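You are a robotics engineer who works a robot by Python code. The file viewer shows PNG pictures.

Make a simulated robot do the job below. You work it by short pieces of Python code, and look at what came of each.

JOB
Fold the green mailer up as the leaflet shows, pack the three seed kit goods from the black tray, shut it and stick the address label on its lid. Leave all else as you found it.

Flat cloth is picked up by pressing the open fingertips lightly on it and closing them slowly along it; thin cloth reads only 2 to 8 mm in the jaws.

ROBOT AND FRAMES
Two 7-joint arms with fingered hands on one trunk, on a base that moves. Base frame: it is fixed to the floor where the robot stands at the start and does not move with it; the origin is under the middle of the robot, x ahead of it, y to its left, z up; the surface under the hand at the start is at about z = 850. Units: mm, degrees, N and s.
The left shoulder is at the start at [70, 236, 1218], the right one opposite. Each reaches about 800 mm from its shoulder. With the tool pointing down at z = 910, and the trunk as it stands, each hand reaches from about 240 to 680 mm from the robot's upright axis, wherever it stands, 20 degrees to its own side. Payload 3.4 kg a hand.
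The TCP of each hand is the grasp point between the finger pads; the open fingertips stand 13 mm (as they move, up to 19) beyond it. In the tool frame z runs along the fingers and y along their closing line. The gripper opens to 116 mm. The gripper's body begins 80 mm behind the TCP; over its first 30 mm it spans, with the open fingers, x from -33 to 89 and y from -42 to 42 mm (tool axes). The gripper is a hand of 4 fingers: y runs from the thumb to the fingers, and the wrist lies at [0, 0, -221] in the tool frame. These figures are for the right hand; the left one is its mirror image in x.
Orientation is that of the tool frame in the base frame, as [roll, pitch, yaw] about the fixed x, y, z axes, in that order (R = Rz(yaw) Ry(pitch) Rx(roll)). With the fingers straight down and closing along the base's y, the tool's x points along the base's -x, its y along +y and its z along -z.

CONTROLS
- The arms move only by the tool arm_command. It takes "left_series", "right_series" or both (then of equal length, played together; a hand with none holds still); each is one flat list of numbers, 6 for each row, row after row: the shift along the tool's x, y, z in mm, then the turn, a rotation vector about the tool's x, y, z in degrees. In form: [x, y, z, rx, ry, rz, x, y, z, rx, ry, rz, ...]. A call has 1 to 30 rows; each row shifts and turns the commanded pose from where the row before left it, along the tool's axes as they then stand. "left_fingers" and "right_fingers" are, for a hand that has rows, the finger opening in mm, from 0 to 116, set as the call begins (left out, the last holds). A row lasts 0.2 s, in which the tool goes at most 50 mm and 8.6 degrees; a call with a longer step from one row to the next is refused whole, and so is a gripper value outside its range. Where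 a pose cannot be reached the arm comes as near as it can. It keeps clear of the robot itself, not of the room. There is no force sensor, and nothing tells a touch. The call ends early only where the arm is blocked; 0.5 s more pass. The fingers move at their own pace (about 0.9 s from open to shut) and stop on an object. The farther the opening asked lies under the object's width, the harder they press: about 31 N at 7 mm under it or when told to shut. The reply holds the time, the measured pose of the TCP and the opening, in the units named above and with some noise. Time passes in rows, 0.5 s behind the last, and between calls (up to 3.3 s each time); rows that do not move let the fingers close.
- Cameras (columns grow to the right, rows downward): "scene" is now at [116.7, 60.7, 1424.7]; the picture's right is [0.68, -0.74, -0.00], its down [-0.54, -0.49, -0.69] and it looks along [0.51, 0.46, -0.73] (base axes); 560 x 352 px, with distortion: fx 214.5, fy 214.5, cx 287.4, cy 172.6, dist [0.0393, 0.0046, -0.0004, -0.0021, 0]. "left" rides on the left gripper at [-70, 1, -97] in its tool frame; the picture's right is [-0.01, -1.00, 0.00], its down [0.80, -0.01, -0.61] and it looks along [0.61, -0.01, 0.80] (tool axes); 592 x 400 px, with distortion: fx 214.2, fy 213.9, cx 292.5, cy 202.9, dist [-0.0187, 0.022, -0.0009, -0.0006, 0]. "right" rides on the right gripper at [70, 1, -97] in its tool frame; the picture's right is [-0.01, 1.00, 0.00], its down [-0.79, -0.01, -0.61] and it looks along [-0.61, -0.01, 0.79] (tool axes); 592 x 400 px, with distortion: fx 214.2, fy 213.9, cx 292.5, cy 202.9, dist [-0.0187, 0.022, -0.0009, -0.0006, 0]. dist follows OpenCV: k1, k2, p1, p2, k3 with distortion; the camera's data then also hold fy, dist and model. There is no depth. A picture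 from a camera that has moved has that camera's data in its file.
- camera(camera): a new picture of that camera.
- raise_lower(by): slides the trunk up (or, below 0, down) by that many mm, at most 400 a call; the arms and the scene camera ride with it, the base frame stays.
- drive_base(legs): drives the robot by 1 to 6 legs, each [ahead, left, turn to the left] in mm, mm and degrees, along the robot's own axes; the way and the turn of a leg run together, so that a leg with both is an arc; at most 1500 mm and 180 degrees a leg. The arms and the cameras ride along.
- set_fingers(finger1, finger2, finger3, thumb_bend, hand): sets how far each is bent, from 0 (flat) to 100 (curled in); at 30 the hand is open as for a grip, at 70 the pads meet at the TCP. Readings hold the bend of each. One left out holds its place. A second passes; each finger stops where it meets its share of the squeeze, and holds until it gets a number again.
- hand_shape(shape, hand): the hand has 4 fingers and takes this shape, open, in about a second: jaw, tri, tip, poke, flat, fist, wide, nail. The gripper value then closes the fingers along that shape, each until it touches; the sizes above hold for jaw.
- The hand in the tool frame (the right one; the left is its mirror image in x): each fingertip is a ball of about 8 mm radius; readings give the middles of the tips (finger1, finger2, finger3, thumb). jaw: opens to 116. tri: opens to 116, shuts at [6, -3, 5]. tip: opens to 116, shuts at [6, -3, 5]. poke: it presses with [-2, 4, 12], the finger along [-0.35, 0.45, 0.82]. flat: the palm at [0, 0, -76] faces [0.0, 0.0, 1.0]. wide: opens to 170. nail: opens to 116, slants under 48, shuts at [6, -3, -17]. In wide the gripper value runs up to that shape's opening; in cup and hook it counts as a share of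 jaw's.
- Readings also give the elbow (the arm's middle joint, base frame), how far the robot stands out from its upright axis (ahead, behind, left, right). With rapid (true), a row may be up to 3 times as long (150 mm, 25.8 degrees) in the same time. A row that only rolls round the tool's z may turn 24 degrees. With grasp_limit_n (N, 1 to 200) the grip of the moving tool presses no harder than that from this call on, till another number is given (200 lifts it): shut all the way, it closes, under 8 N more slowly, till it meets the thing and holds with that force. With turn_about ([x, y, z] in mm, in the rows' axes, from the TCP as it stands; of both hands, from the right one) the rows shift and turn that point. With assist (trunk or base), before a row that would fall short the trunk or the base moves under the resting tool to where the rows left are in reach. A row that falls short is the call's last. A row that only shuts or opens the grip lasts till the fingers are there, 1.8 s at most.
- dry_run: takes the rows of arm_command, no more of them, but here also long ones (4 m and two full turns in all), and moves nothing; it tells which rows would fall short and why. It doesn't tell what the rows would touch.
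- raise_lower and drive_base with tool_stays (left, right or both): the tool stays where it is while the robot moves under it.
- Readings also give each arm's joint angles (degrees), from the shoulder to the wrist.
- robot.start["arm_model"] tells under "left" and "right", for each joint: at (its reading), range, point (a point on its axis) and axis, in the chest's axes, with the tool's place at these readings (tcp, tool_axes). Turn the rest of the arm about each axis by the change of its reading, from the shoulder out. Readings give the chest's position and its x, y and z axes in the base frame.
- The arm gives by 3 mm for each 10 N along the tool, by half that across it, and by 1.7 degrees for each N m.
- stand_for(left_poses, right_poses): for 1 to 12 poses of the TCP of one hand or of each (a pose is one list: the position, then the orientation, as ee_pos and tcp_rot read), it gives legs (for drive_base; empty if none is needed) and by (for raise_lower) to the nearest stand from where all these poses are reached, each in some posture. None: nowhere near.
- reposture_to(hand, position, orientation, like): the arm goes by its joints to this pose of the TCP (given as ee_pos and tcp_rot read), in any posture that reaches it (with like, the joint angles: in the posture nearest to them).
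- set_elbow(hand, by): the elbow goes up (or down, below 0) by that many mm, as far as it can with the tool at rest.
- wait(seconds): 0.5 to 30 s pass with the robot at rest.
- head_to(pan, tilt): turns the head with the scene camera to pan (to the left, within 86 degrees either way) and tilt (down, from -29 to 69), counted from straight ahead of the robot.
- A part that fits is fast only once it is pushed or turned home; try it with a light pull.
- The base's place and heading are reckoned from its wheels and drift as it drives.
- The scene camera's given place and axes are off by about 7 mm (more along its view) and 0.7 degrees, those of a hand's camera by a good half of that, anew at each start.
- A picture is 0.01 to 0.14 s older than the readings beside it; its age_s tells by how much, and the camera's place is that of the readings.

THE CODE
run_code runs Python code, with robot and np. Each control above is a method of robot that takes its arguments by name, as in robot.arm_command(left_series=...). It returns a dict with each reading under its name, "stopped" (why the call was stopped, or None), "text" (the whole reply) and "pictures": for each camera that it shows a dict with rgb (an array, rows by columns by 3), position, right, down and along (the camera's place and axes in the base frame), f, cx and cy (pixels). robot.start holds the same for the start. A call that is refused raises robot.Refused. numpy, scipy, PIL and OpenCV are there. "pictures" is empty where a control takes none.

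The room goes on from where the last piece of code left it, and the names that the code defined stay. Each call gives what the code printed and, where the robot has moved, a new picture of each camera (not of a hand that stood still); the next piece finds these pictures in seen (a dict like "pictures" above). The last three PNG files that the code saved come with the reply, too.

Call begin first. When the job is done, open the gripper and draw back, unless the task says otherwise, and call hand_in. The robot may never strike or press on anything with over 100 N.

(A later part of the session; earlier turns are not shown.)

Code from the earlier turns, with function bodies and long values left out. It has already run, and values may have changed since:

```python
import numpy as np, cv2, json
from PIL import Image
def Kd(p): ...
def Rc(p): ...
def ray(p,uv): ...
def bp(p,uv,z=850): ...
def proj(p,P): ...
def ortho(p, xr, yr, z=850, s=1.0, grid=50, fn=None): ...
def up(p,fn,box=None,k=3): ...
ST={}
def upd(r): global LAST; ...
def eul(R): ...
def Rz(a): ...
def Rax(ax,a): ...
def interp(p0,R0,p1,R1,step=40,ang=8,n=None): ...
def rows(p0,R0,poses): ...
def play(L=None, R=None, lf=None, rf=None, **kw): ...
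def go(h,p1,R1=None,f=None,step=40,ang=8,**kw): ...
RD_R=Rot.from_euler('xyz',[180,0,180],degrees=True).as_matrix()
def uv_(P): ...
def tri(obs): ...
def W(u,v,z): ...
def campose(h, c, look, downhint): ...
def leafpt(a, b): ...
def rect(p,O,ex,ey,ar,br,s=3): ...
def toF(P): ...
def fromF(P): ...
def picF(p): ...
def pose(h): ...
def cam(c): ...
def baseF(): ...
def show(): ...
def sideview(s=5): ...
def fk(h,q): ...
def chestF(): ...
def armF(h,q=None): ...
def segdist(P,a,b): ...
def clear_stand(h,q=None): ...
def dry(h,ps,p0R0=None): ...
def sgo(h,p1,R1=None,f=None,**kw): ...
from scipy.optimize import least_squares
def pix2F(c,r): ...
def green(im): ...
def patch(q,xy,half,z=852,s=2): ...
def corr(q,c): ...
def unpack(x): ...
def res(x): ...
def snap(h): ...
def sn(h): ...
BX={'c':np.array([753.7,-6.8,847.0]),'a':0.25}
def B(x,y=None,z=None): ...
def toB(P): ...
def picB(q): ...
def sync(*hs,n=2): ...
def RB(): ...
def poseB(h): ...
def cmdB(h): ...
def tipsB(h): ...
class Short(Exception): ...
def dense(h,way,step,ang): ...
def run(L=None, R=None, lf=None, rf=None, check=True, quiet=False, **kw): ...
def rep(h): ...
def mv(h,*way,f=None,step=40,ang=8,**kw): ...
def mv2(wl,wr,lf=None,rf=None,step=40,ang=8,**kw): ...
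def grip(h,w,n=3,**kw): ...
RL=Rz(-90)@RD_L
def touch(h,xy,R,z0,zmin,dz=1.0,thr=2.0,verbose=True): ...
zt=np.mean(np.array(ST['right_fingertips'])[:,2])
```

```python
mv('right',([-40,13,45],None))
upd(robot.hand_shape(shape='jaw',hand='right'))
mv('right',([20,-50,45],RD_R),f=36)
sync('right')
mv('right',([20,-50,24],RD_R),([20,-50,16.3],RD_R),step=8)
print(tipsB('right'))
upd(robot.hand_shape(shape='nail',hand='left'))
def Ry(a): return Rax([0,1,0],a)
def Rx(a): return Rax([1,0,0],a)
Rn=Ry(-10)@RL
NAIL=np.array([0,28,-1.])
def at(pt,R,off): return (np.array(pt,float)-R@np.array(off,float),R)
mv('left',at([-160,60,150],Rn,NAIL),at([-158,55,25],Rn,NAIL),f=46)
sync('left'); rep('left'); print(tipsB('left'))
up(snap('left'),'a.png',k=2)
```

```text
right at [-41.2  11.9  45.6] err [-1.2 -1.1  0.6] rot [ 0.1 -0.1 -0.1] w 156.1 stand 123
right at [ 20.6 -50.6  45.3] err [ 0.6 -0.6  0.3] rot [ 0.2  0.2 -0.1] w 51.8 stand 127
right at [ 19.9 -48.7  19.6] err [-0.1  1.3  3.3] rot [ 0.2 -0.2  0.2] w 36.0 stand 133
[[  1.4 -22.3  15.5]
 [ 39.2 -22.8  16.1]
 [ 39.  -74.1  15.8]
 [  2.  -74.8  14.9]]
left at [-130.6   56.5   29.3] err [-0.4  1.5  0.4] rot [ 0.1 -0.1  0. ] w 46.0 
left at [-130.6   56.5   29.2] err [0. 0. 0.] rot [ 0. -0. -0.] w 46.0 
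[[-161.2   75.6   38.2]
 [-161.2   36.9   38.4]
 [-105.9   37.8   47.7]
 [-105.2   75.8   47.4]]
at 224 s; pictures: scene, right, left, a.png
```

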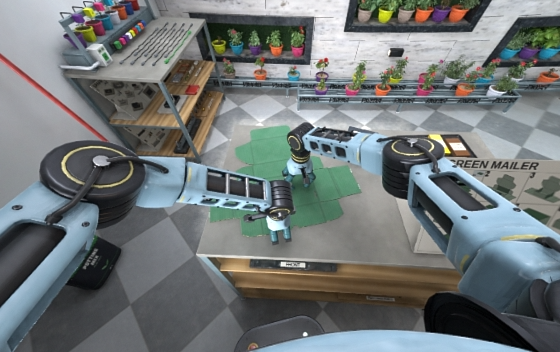

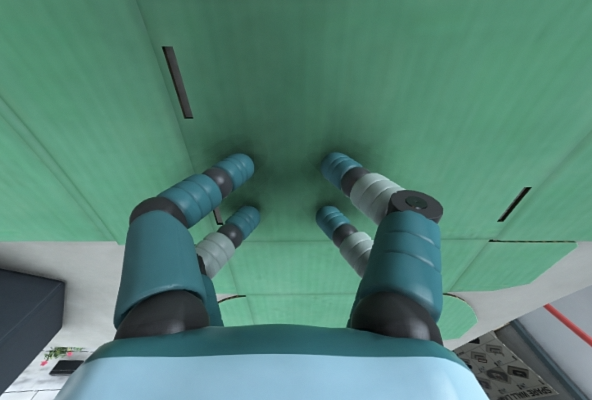

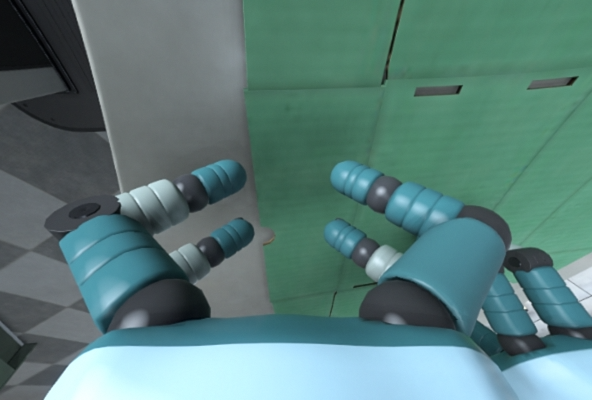

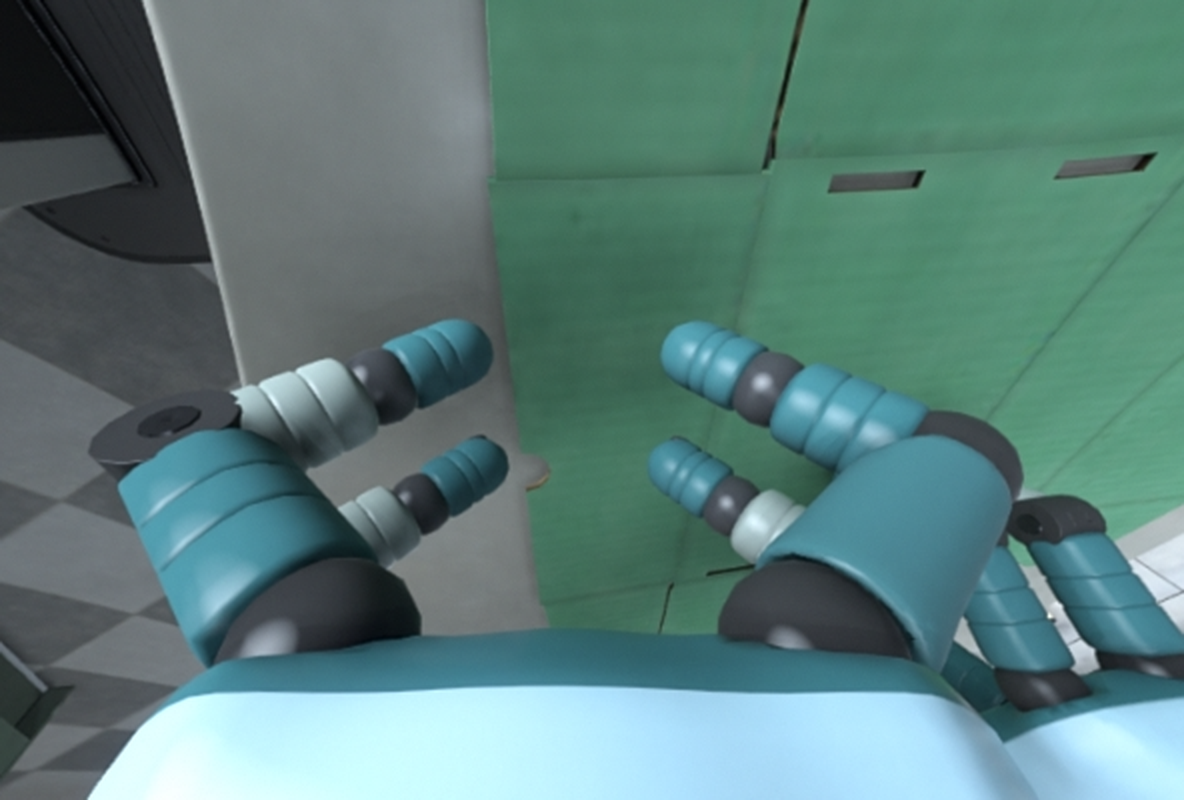

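```python
ANG=dict(F=0,Bk=0,lid=0,tuck=0,wL=0,wR=0,eFL=0,eFR=0,eBL=0,eBR=0,sL=0,sR=0,iL=0,iR=0)
def Tf(axis,pt,a):
    R=Rax(axis,a); M=np.eye(4); M[:3,:3]=R; M[:3,3]=np.array(pt,float)-R@np.array(pt,float); return M
Z0=1.6
def panels(A=None):
    A={**ANG,**(A or {})}
    P={}
    def put(n,M,pts): P[n]=(np.c_[np.array(pts,float),np.full(len(pts),Z0),np.ones(len(pts))]@M.T)[:,:3]
    I=np.eye(4)
    put('base',I,[(-71.5,-107.5),(70.5,-107.5),(70.5,107.5),(-71.5,107.5)])
    for i,(sx,sy) in enumerate([(1,1),(1,-1),(-1,1),(-1,-1)]): put('slot%d'%i,I,[(sx*22.5-.5,sy*99),(sx*52-.5,sy*99),(sx*52-.5,sy*103.5),(sx*22.5-.5,sy*103.5)])
    MF=Tf([0,1,0],[-71.5,0,Z0],A['F']); put('F',MF,[(-71.5,104),(-148,104),(-148,9),(-139,0),(-148,-9),(-148,-104),(-71.5,-104)])
    MB=Tf([0,-1,0],[70.5,0,Z0],A['Bk']); put('Bk',MB,[(70.5,104),(148,104),(148,-104),(70.5,-104)])
    ML=MB@Tf([0,-1,0],[148,0,Z0],A['lid']); put('lid',ML,[(148,96),(287.5,96),(287.5,-96),(148,-96)])
    MT=ML@Tf([0,-1,0],[287.5,0,Z0],A['tuck']); put('tuck',MT,[(287.5,91),(342,91),(354,86),(359.5,74),(359.5,-74),(354,-86),(342,-91),(287.5,-91)])
    for n,s in(('L',1),('R',-1)):
        put('eF'+n,MF@Tf([s,0,0],[0,s*104,Z0],A['eF'+n]),[(-74.5,s*104),(-75,s*170.5),(-131.5,s*170.5),(-143,s*148),(-146,s*104)])
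        put('eB'+n,MB@Tf([s,0,0],[0,s*104,Z0],A['eB'+n]),[(73.5,s*104),(74,s*170.5),(130.5,s*170.5),(142,s*148),(146,s*104)])
        put('w'+n,ML@Tf([s,0,0],[0,s*96,Z0],A['w'+n]),[(151,s*96),(155,s*112),(168,s*132),(190,s*151),(212,s*164),(257,s*164),(281,s*96)])
        MS=Tf([s,0,0],[0,s*107.5,Z0],A['s'+n]); put('s'+n,MS,[(-73,s*107.5),(-73.5,s*185.5),(72,s*185.5),(71.5,s*107.5)])
        M1=MS@Tf([s,0,0],[0,s*185.5,Z0],A['i'+n]/2); M2=M1@Tf([s,0,0],[0,s*191.5,Z0],A['i'+n]/2)
        put('sp'+n,M1,[(-69.5,s*185.5),(-69.5,s*191.5),(67.5,s*191.5),(67.5,s*185.5)])
        put('i'+n,M2,[(-69.5,s*191.5),(-66.5,s*267.5),(64,s*267.5),(67.5,s*191.5)])
    return P
def draw(q,fn,A=None,k=2,box=None,extra=None,only=None,rot=None):
    im=np.array(Image.fromarray(q['rgb']).resize((int(q['rgb'].shape[1]*k),int(q['rgb'].shape[0]*k)),Image.LANCZOS))
    for n,pts in panels(A).items():
        if only and not any(n.startswith(o) for o in only): continue
        for a,b in zip(pts,np.roll(pts,-1,0)):
            m=max(2,int(np.linalg.norm(b-a)/4))
            uv=(proj(q,B(np.linspace(a,b,m)))+0.5)*k-0.5
            for u in uv:
                if u[0]>-100: cv2.circle(im,(int(round(u[0])),int(round(u[1]))),1,(255,40,40),-1)
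    if extra is not None:
        for u in (proj(q,B(np.array(extra,float)))+0.5)*k-0.5: cv2.drawMarker(im,(int(u[0]),int(u[1])),(255,255,0),cv2.MARKER_CROSS,9,1)
    if box: im=im[int(box[1]*k):int(box[3]*k),int(box[0]*k):int(box[2]*k)]
    if fn: Image.fromarray(im).save(fn)
    return im
t=at([-157,55,0],Rn,NAIL)[0]
z=touch('left',t[:2],Rn,t[2]+6,t[2]-5,dz=1.5,thr=2.2)
print(z,t)
draw(snap('left'),'a.png');
```

```text
8.4 meas 9.3 lag 1.5 tips z [18.3 18.9 27.8 27.2] defl [0. 0. 0. 0.]
6.9 meas 7.1 lag 0.8 tips z [16.1 16.7 25.6 25. ] defl [0. 0. 0. 0.]
5.4 meas 6.2 lag 1.4 tips z [15.2 15.8 24.7 24.1] defl [0. 0. 0. 0.]
3.9 meas 4.3 lag 1.0 tips z [13.3 13.9 22.8 22.2] defl [0. 0. 0. 0.]
2.4 meas 2.4 lag 0.6 tips z [12.1 12.  20.9 20.3] defl [0.7 0.  0.  0. ]
0.9 meas 2.3 lag 2.0 tips z [12.1 11.8 20.8 20.2] defl [0.7 0.  0.  0. ]
-0.6 meas 2.4 lag 3.6 tips z [11.4 12.  20.8 20.3] defl [-0.1  0.   0.   0. ]
-0.6226587783381632 [-129.3   55.     3.9]
at 231 s; pictures: scene, left, a.png
```

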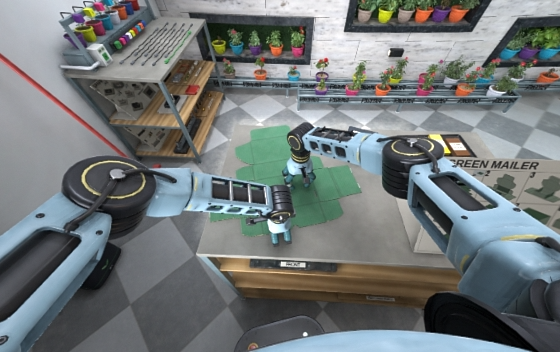

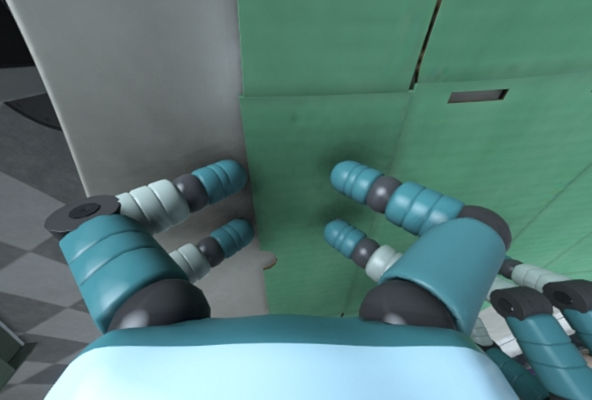

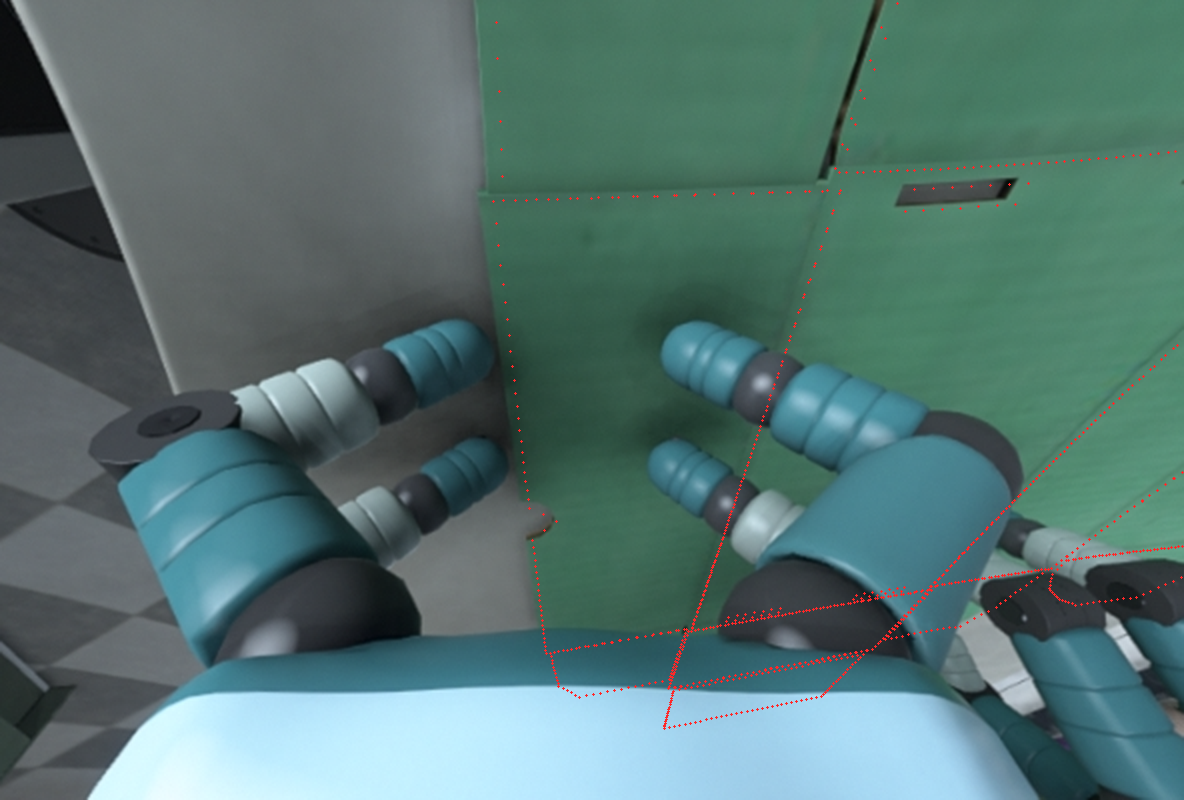

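```python
NAIL=np.array([0,28,-2.5])
p,R=cmdB('left')
mv('left',(p+[0,0,1],None),(p+[13,0,1],None),step=2.5)
print(ST['left_fingertips'])
draw(snap('left'),'a.png');
```

```text
left at [-120.4   52.8    2.6] err [-4.1 -2.2  2.2] rot [-0.2  0.7 -0.2] w 46.6 
[[-18.9, 28.4, -14.2], [19.6, 28.5, -14.5], [18.7, -27.6, -13.9], [-19.3, -28.2, -13.4]]
at 234 s; pictures: scene, left, a.png
```

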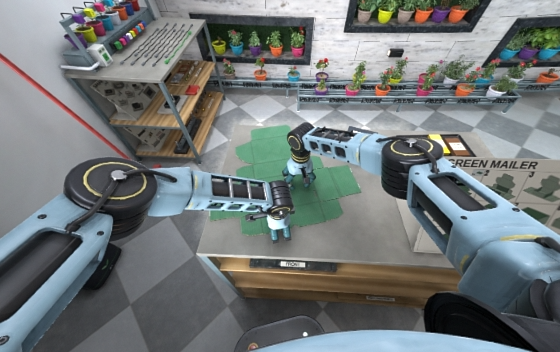

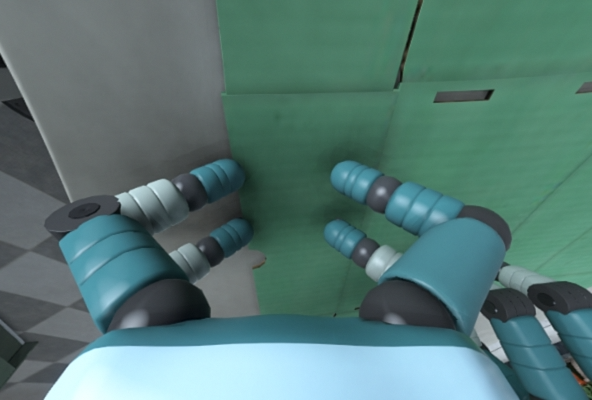

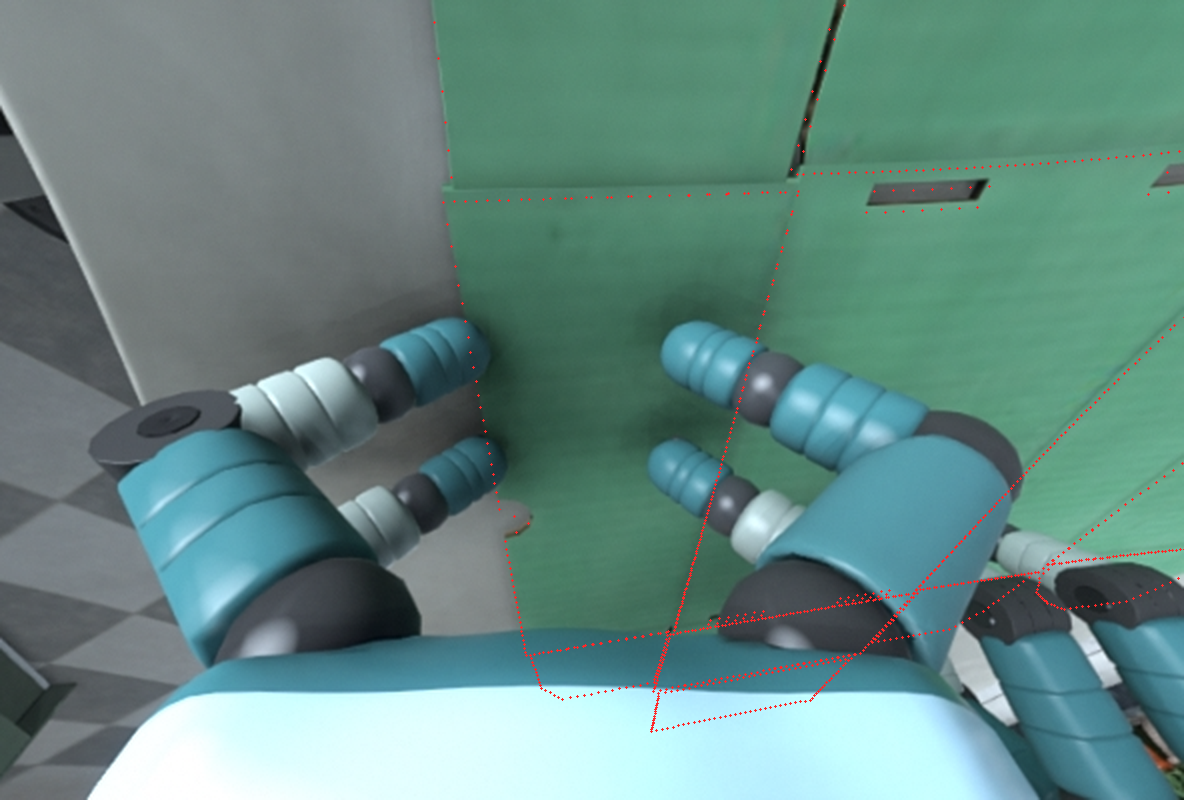

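```python
p,R=cmdB('left')
way=[(p+[76.5-np.sqrt(76.5**2-z*z),0,z+1],None) for z in (3,6,10,14,18,22)]
mv('left',*way,step=5)
print(ST['left_fingertips'])
draw(snap('left'),'a.png',dict(F=16));
```

```text
left at [-114.7   53.2   23. ] err [-1.7 -1.8 -0.4] rot [-0.2  0.  -0. ] w 45.8 
[[-19.5, 28.2, -14.2], [19.6, 28.5, -14.5], [18.7, -27.6, -13.9], [-19.3, -28.2, -13.4]]
at 235 s; pictures: scene, left, a.png
```

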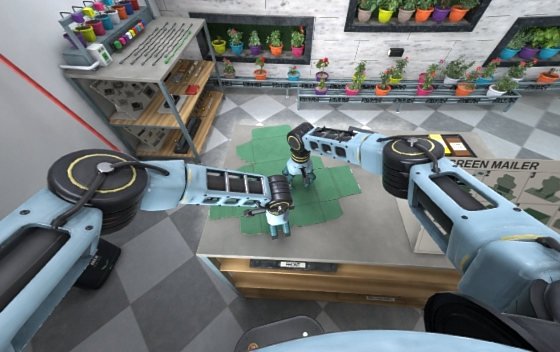

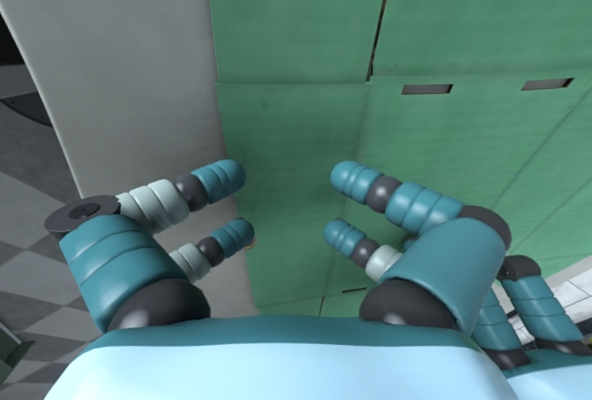

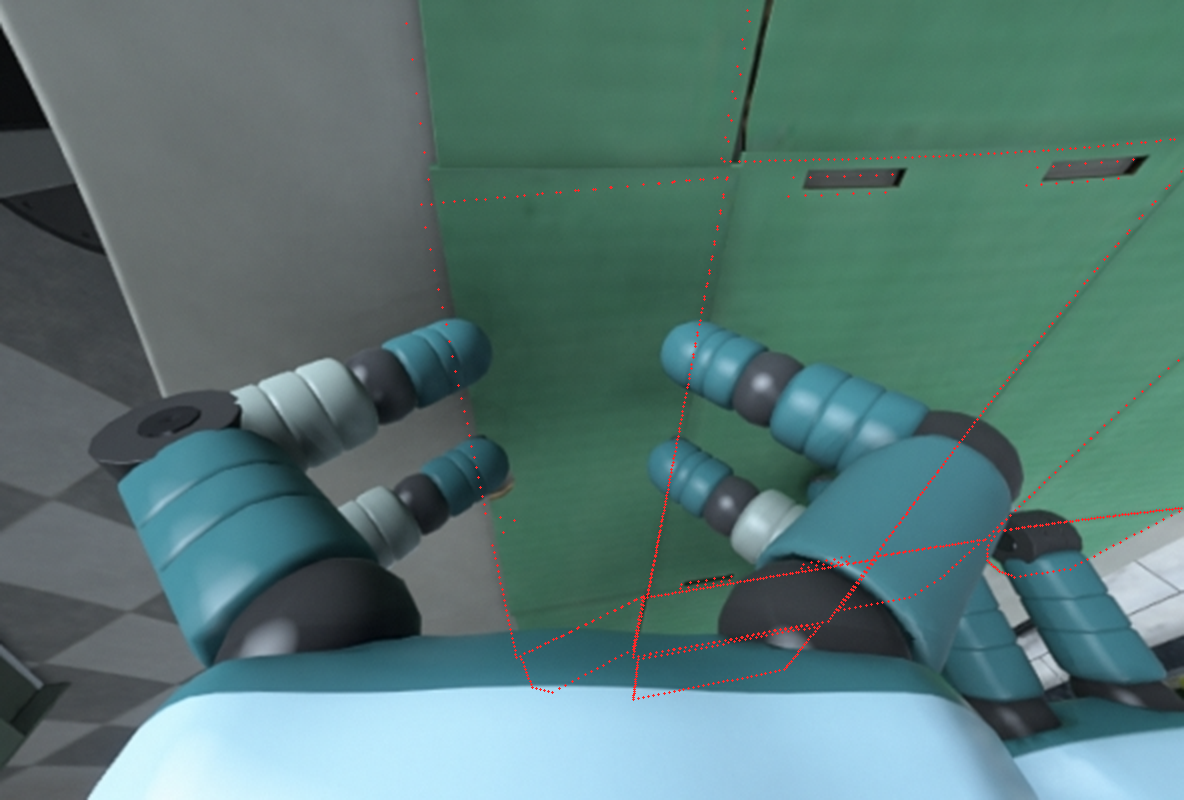

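```python
mv('right',([20,-50,40],None))
mv('right',([20,0,40],None),f=100)
mv('right',([20,0,22],None),([20,0,12.5],None),step=6)
print(ST['right_fingertips'])
Rn=Ry(-6)@RL
mv('left',at([-160,0,25],Rn,NAIL),at([-157,0,4],Rn,NAIL),at([-157,0,-1.5],Rn,NAIL),step=10)
mv('left',at([-139,0,-1.5],Rn,NAIL),step=2.5)
print(ST['left_fingertips'])
draw(snap('left'),'a.png');
```

```text
right at [ 20.2 -50.1  40.2] err [ 0.2 -0.1  0.2] rot [-0.   0.  -0.1] w 36.1 stand 126
right at [19.4  0.2 40.5] err [-0.6  0.2  0.5] rot [-0.   0.  -0.1] w 99.3 stand 152
right at [19.5  1.5 16.8] err [-0.5  1.5  4.3] rot [-0.  -0.1 -0. ] w 99.4 stand 163
[[19.3, 58.3, 5.0], [-19.5, 57.2, 4.0], [-19.0, -57.8, 5.0], [17.7, -58.2, 4.3]]
left at [-129.6   -0.8    1. ] err [-0.7 -0.8  2.1] rot [-0.1  0.3  0. ] w 45.3 
left at [-116.8   -3.3    2.5] err [-5.9 -3.3  3.6] rot [-0.3  0.8 -0.2] w 47.1 
[[-19.6, 28.7, -13.3], [18.8, 28.7, -12.6], [18.7, -27.6, -13.9], [-19.3, -28.2, -13.4]]
at 244 s; pictures: scene, right, left, a.png
```

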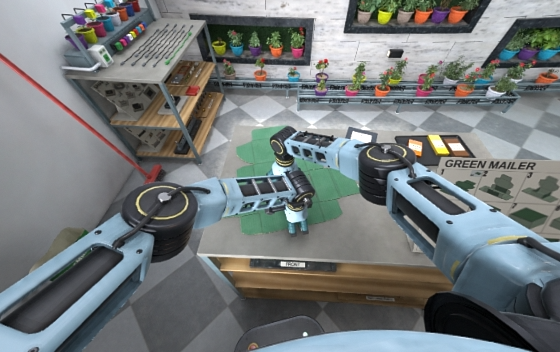

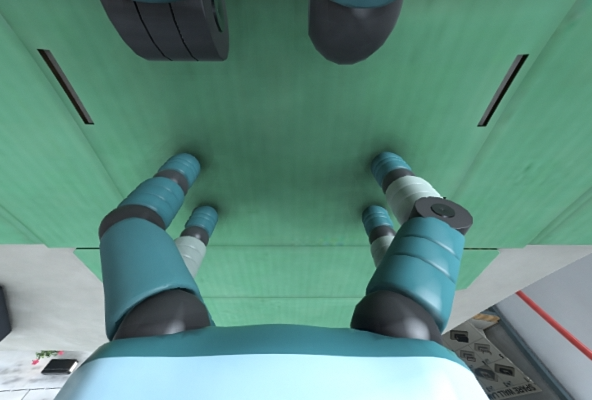

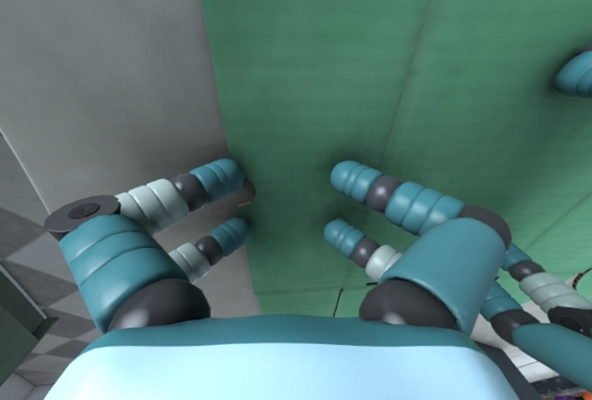

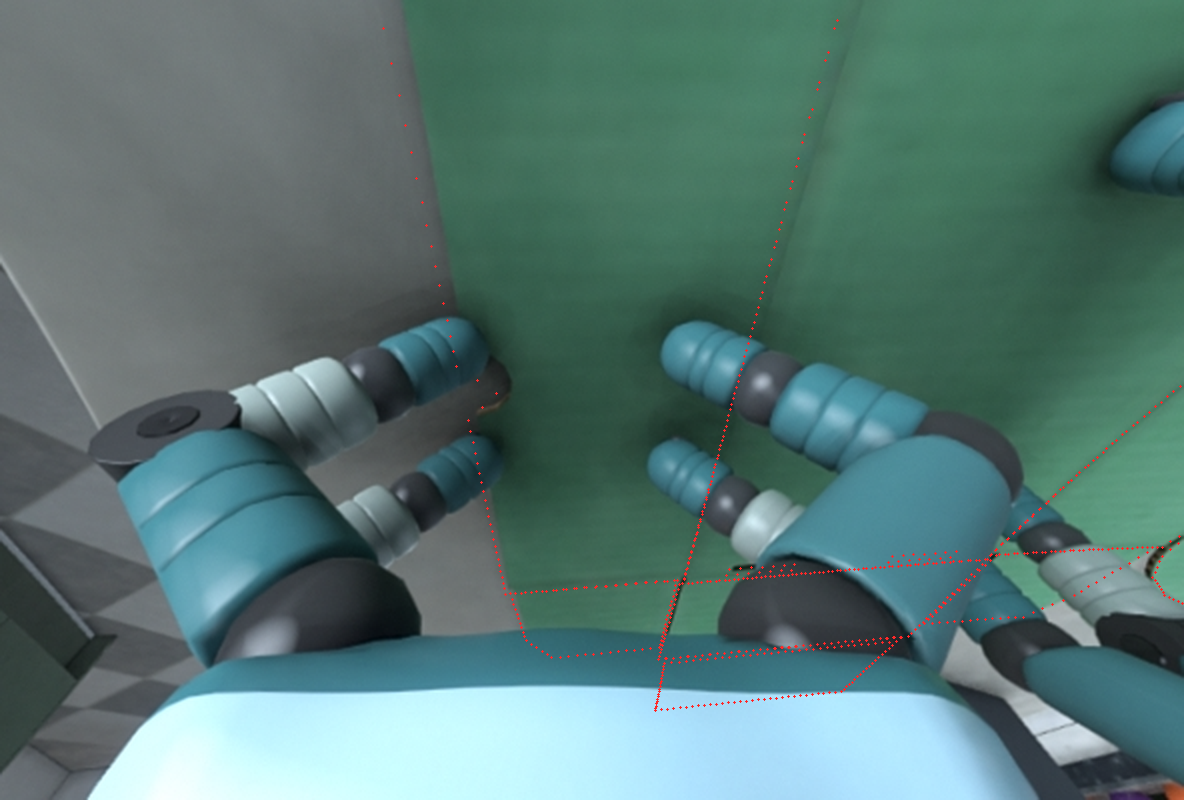

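```python
p,R=cmdB('left')
way=[(p+[76.5-np.sqrt(76.5**2-z*z)+1,0,z+1],None) for z in (2,4,6,8,11,14)]
mv('left',*way,step=5)
print(ST['left_fingertips'])
draw(snap('left'),'a.png',dict(F=0));
```

```text
left at [-113.6   -2.9   12.7] err [-5.  -2.9 -1.2] rot [-0.3  0.3 -0.2] w 46.5 
[[-18.7, 27.4, -13.5], [18.9, 27.5, -13.6], [18.7, -27.6, -13.9], [-19.3, -28.2, -13.4]]
at 246 s; pictures: scene, left, a.png
```

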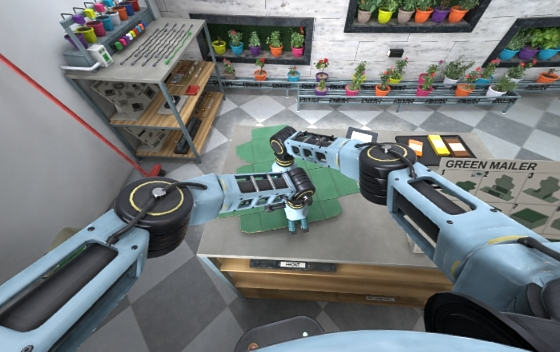

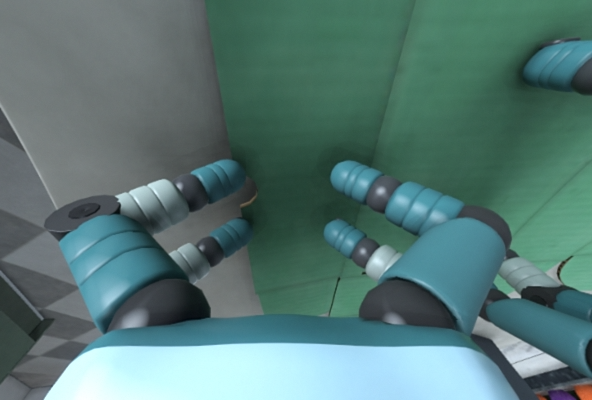

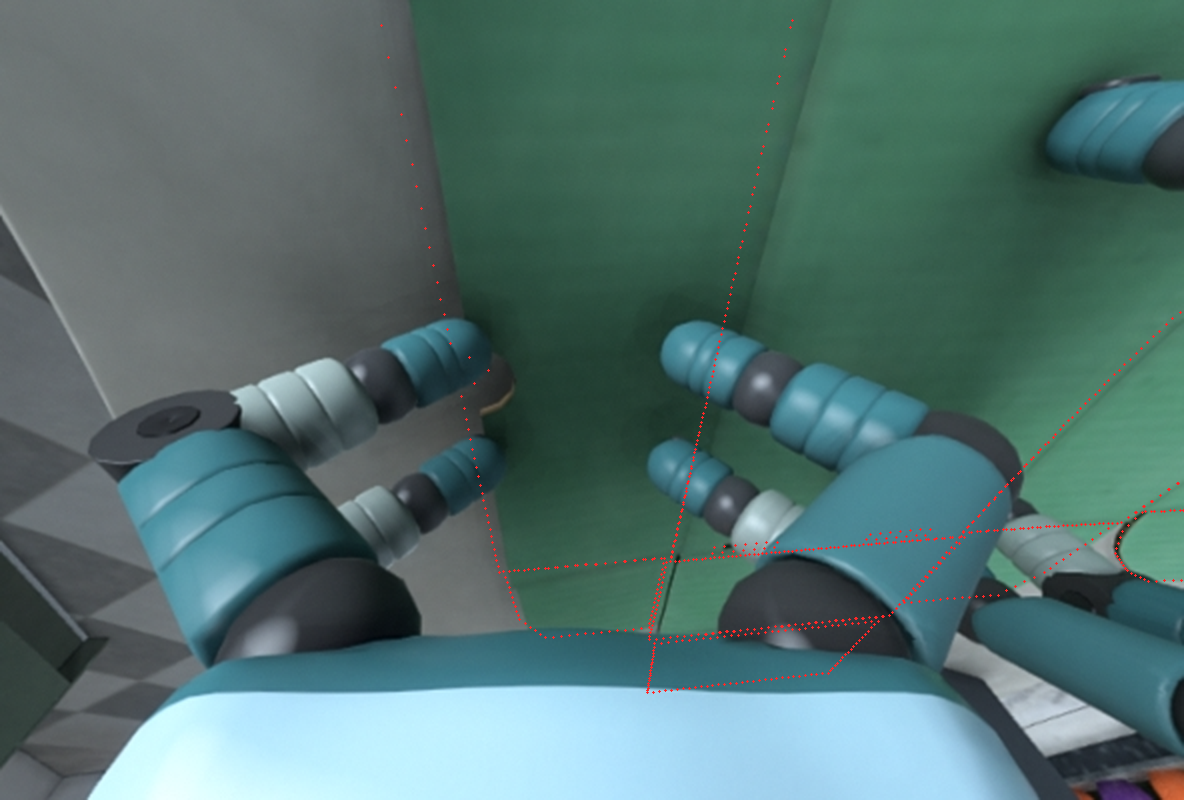

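```python
RR=Rz(90)@RD_R
mv('right',([20,-25,13.5],Rz(45)@RD_R),([20,-66,14.5],RR),f=50,step=8,ang=8)
rep('left')
draw(snap('left'),'a.png',dict(F=8));
```

```text
right at [ 18.7 -63.4  20.1] err [-1.3  2.6  5.6] rot [-0.  -0.1 -0.1] w 48.9 stand 129
left at [-109.1   -1.2   14. ] err [-0.5 -1.2  0.1] rot [-0.2 -0.1 -0. ] w 46.4
at 249 s; pictures: scene, right, a.png
```

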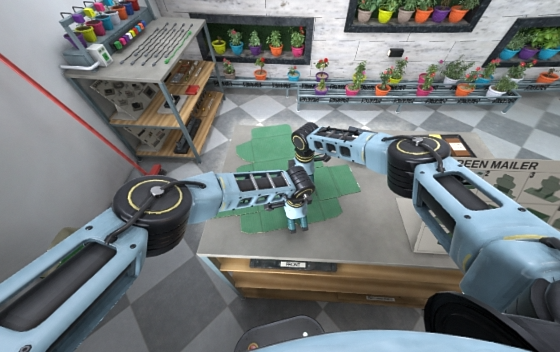

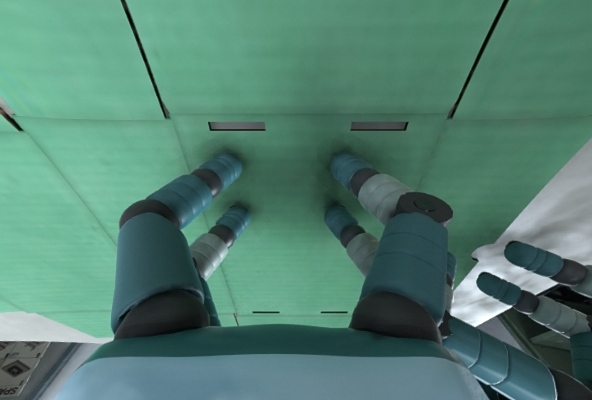

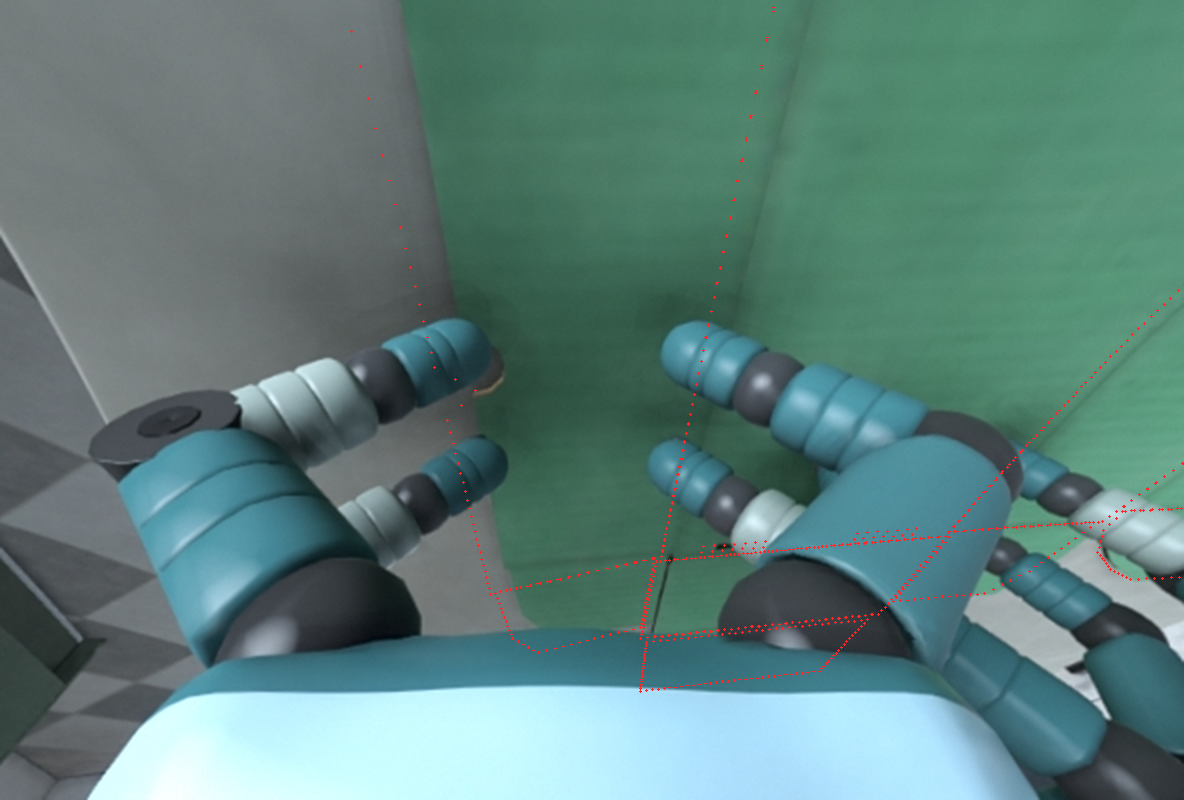

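```python
def slots(qs,sr=14,apply=True,minsc=0.72):
    src=[];dst=[]
    s=3;hx,hy=19,7
    t=np.zeros((2*hy*s+1,2*hx*s+1),np.float32); t[int((hy-2.3)*s+.5):int((hy+2.3)*s+1.5),int((hx-14.7)*s):int((hx+14.7)*s)+1]=1
    t=cv2.GaussianBlur(t,(0,0),2)
    for q in qs:
        for sx in(1,-1):
            for sy in(1,-1):
                c=np.array([sx*37.2-0.5,sy*101.3,Z0])
                im=rect(q,B(c),RB()[:,0],RB()[:,1],(-hx-sr,hx+sr+1e-6),(-hy-sr,hy+sr+1e-6),s)
                g=im.astype(np.float32); g=1-np.clip((g[...,1]-g[...,0])/60,0,1)
                g[im.sum(2)==0]=0
                m=cv2.matchTemplate(g.astype(np.float32),t,cv2.TM_CCOEFF_NORMED); _,mx,_,loc=cv2.minMaxLoc(m)
                d=np.array([loc[0]/s-sr,loc[1]/s-sr])
                dist=np.linalg.norm(B(c)-q['position'])
                if mx>minsc and abs(d).max()<sr-.5:
                    src.append(c[:2]);dst.append(c[:2]+d); print('  slot',sx,sy,d,round(mx,2),round(dist))
    src,dst=np.array(src),np.array(dst)
    if len(src)<2: print('too few'); return
    f=lambda x:((src@Rz(x[2])[:2,:2].T+x[:2])-dst).ravel()
    x=least_squares(f,[0,0,0],loss='soft_l1').x
    print('shift',x,'res',np.abs(f(x)).max().round(1))
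    if apply: shiftB(*x)
    return x
def shiftB(dx,dy,da):
    BX['c']=B(dx,dy,0); BX['a']+=da; print('box',BX)
qr=snap('right')
slots([qr]);
draw(qr,'a.png'); draw(snap('left'),'b.png');
```

```text
slot 1 1 [9.3 0.3] 0.92 266
  slot 1 -1 [ 8.  -0.3] 0.99 123
  slot -1 1 [8.7 0.7] 0.88 270
  slot -1 -1 [7.3 0. ] 0.99 131
shift [ 8.3  0.2 -0.4] res 0.4
box {'c': array([762. ,  -6.6, 847. ]), 'a': np.float64(-0.1112011579493235)}
at 249 s; pictures: a.png, b.png
```

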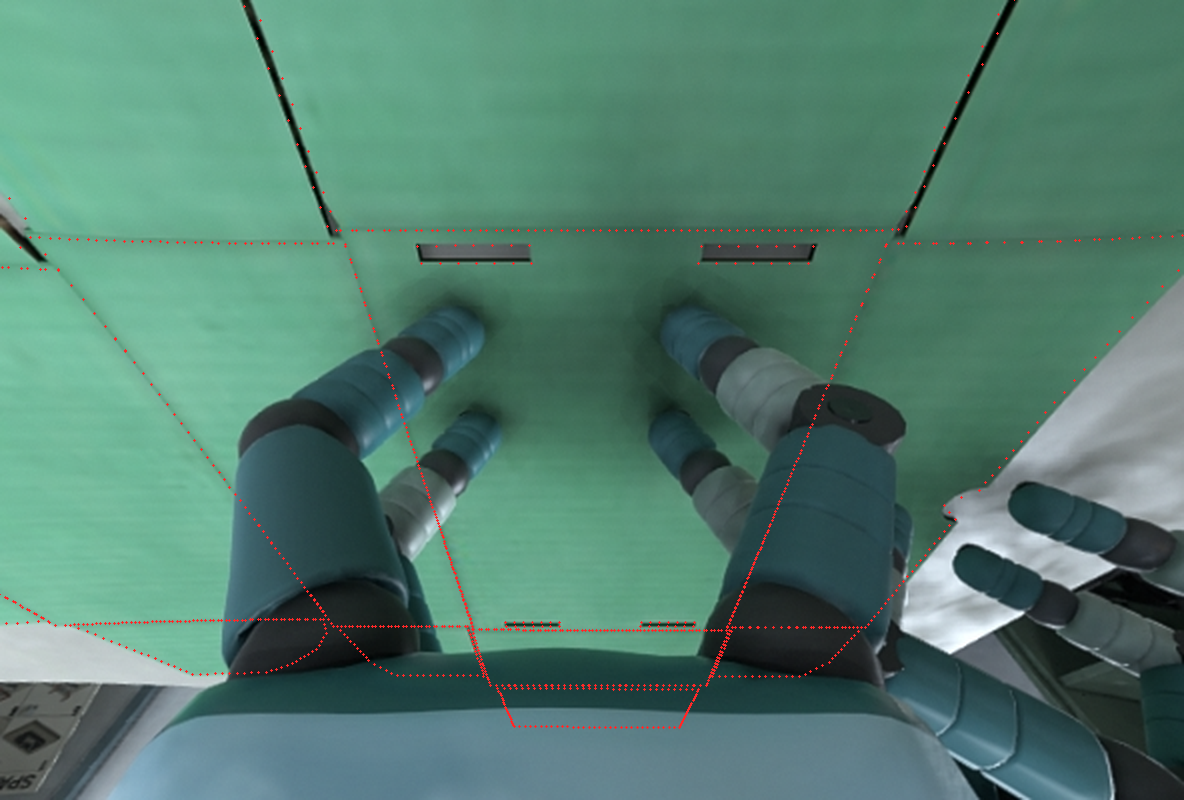

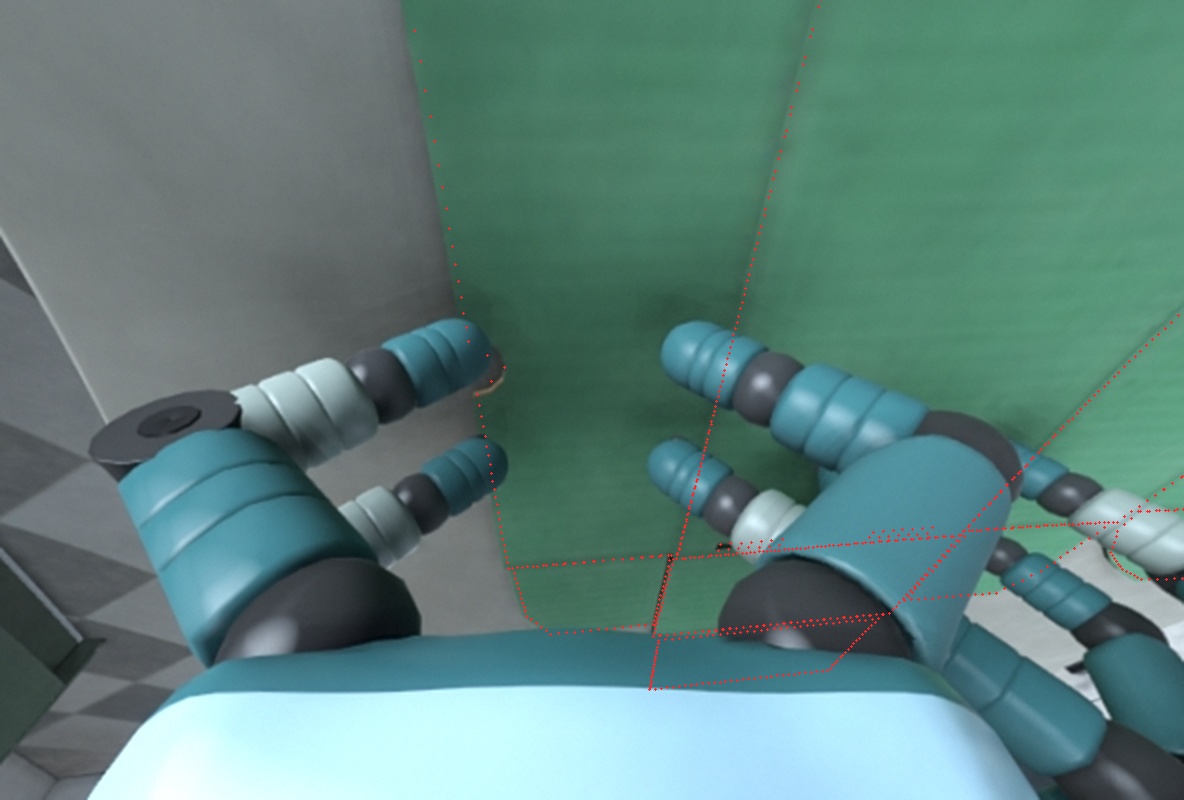

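```python
p,R=cmdB('right'); mv('right',(p+[0,0,-1.5],None))
mv('left',at([-160,0,12],Rn,NAIL),at([-157,0,-1.5],Rn,NAIL),step=8)
mv('left',at([-141,0,-1.5],Rn,NAIL),step=2.5)
def arcF(r,th,y): return [-71.5-r*np.cos(np.radians(th)),y,r*np.sin(np.radians(th))]
mv('left',*[at(arcF(69.5,th,0),Rn,NAIL) for th in (1,3,5,8,12,16,20,25,30,35,40,45,50,55,60)],step=8)
qr=snap('right'); slots([qr])
draw(qr,'a.png',dict(F=60)); draw(snap('left'),'b.png',dict(F=60));
```

```text
right at [ 11.1 -63.6  19.6] err [-1.   2.5  6.6] rot [ 0.2 -0.1 -0.3] w 51.0 stand 128
left at [-130.4   -0.9   -0.4] err [-1.5 -0.9  0.7] rot [-0.2  0.4 -0.1] w 45.8 
left at [-118.3   -1.3    3.4] err [-5.5 -1.3  4.5] rot [-0.1  0.8 -0.3] w 47.1 
left at [-77.6  -1.5  58.7] err [ 0.6 -1.5 -1.9] rot [-0.2  0.2 -0.1] w 45.7 
  slot 1 -1 [ 3.7 -3.7] 0.99 124
  slot -1 1 [ 7.  -2.3] 0.91 271
  slot -1 -1 [ 3.  -2.3] 0.98 129
shift [ 5.2 -3.  -1. ] res 0.3
box {'c': array([767.2,  -9.6, 847. ]), 'a': np.float64(-1.1460528949038993)}
at 257 s; pictures: scene, left, a.png, b.png
```

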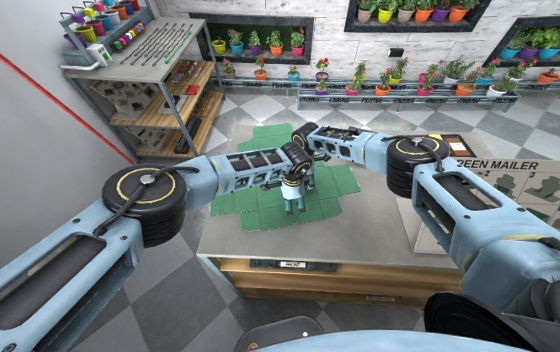

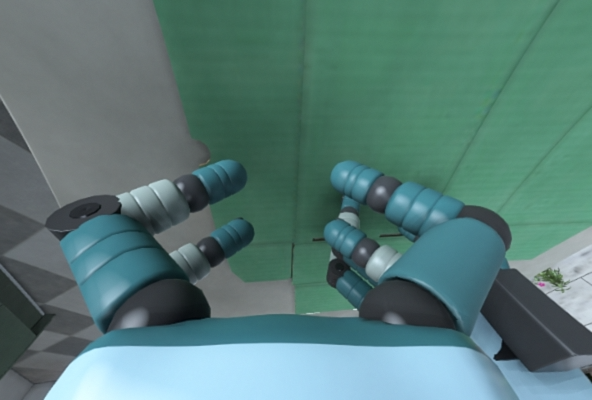

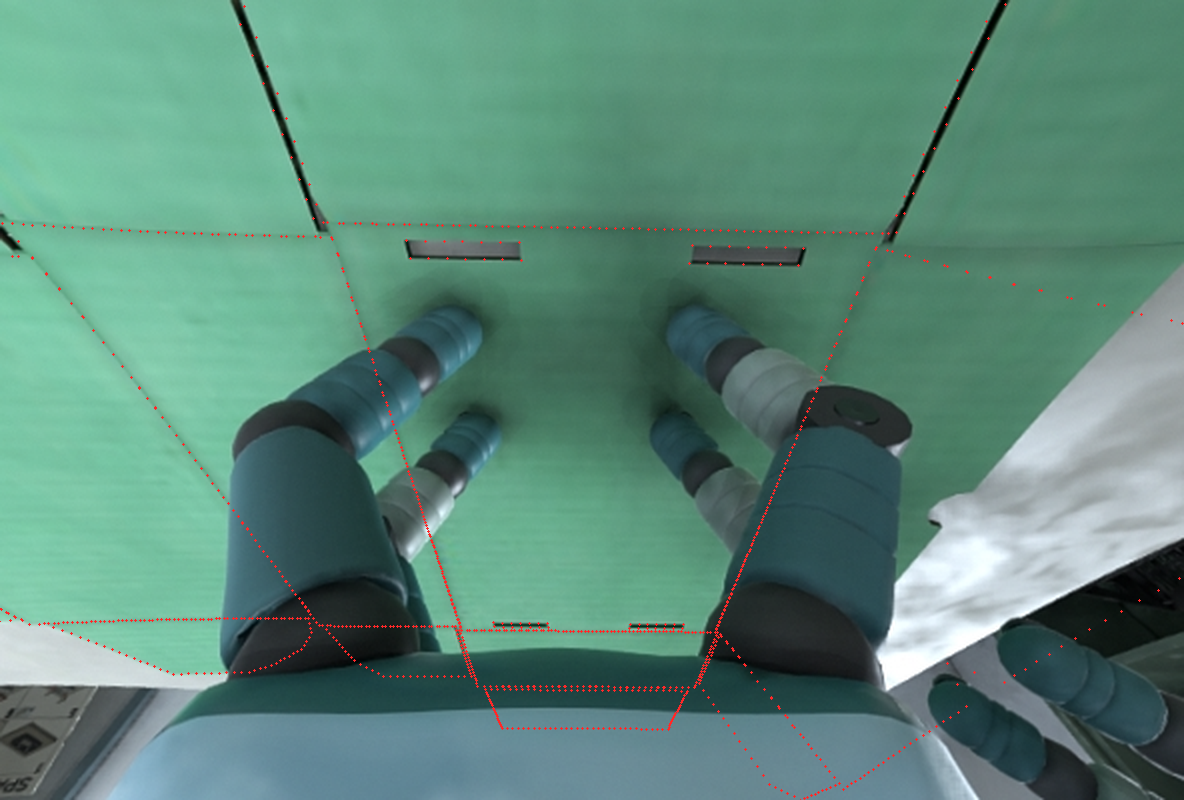

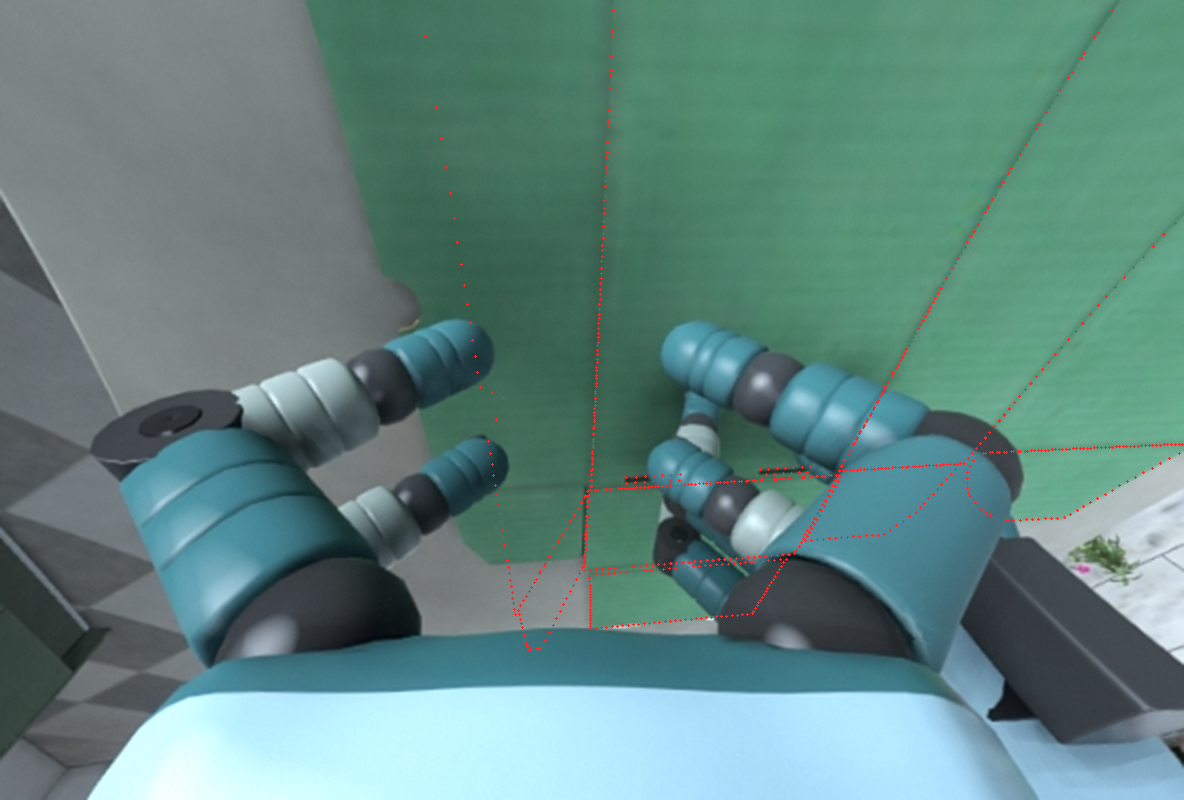

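```python
mv('left',at([-165,20,130],Rn,NAIL))
mv('right',(cmdB('right')[0]+[0,0,120],None))
upd(robot.raise_lower(by=-90)); sync('left','right'); show()
mv('right',([45,0,45],RR),f=20)
sync('right')
mv('right',([45,0,24],RR),([45,0,13.5],RR),step=8)
mv('left',at([-160,0,12],Rn,NAIL),at([-156,0,3],Rn,NAIL),step=12)
sync('left')
qr=snap('right'); slots([qr,snap('left')])
way=[at([-155,0,-1.5],Rn,NAIL),at([-151,0,-1.5],Rn,NAIL),at([-146,0,-1.5],Rn,NAIL),at([-141,0,-1],Rn,NAIL)]
for th,r in [(2,68),(5,66.5),(9,65),(14,64),(20,63),(27,62),(34,61),(41,60)]:
    way.append(at(arcF(r,th,0),Ry(-6-th*0.25)@RL,NAIL))
mv('left',*way,step=12)
qr=snap('right'); slots([qr])
draw(qr,'a.png',dict(F=41)); draw(snap('left'),'b.png',dict(F=41));
```

```text
left at [-136.8   18.7  131.4] err [ 0.1 -1.3  1. ] rot [-0.3  0.  -0.1] w 45.7 
right at [  8.1 -61.3 132.1] err [ 0.1  1.6 -0.9] rot [-0.1 -0.1  0.1] w 49.6 stand 133
left [631.9  13.1 886.1] [-174.2   -0.2  -91.1] 45.7 [90.3, -3.9, -109.5, 80.3, -92.5, 69.9, 84.5] elbow [ 544.3  297.7 1206.5]
right [772.5 -72.2 888.8] [180.    0.  -89.7] 49.6 [83.4, 29.3, -98.5, 68.8, 88.7, -77.0, -140.2] elbow [ 523.2 -237.8 1180.8]
base (array([206. , 105.1]), 0.19999999999998863) chest [ 209.3  105.5 1214.2] t 261.9
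right at [45.1  1.1 46.3] err [0.1 1.1 1.3] rot [ 0.   0.1 -0.2] w 19.9 stand 149
right at [46.5  0.3 20.1] err [1.5 0.3 6.6] rot [-0.  -0.3 -0.2] w 21.5 stand 157
left at [-129.4   -0.1    4.5] err [-1.5 -0.1  1.1] rot [-0.3 -0.2  0. ] w 45.7 
  slot 1 1 [0.7 0. ] 0.97 211
too few
left at [-89.    0.1  44.6] err [ 0.2  0.1 -0.2] rot [ 0.4  0.2 -0.3] w 46.8 
  slot 1 1 [7.3 1. ] 0.96 211
too few
at 271 s; pictures: scene, right, left, a.png, b.png
```

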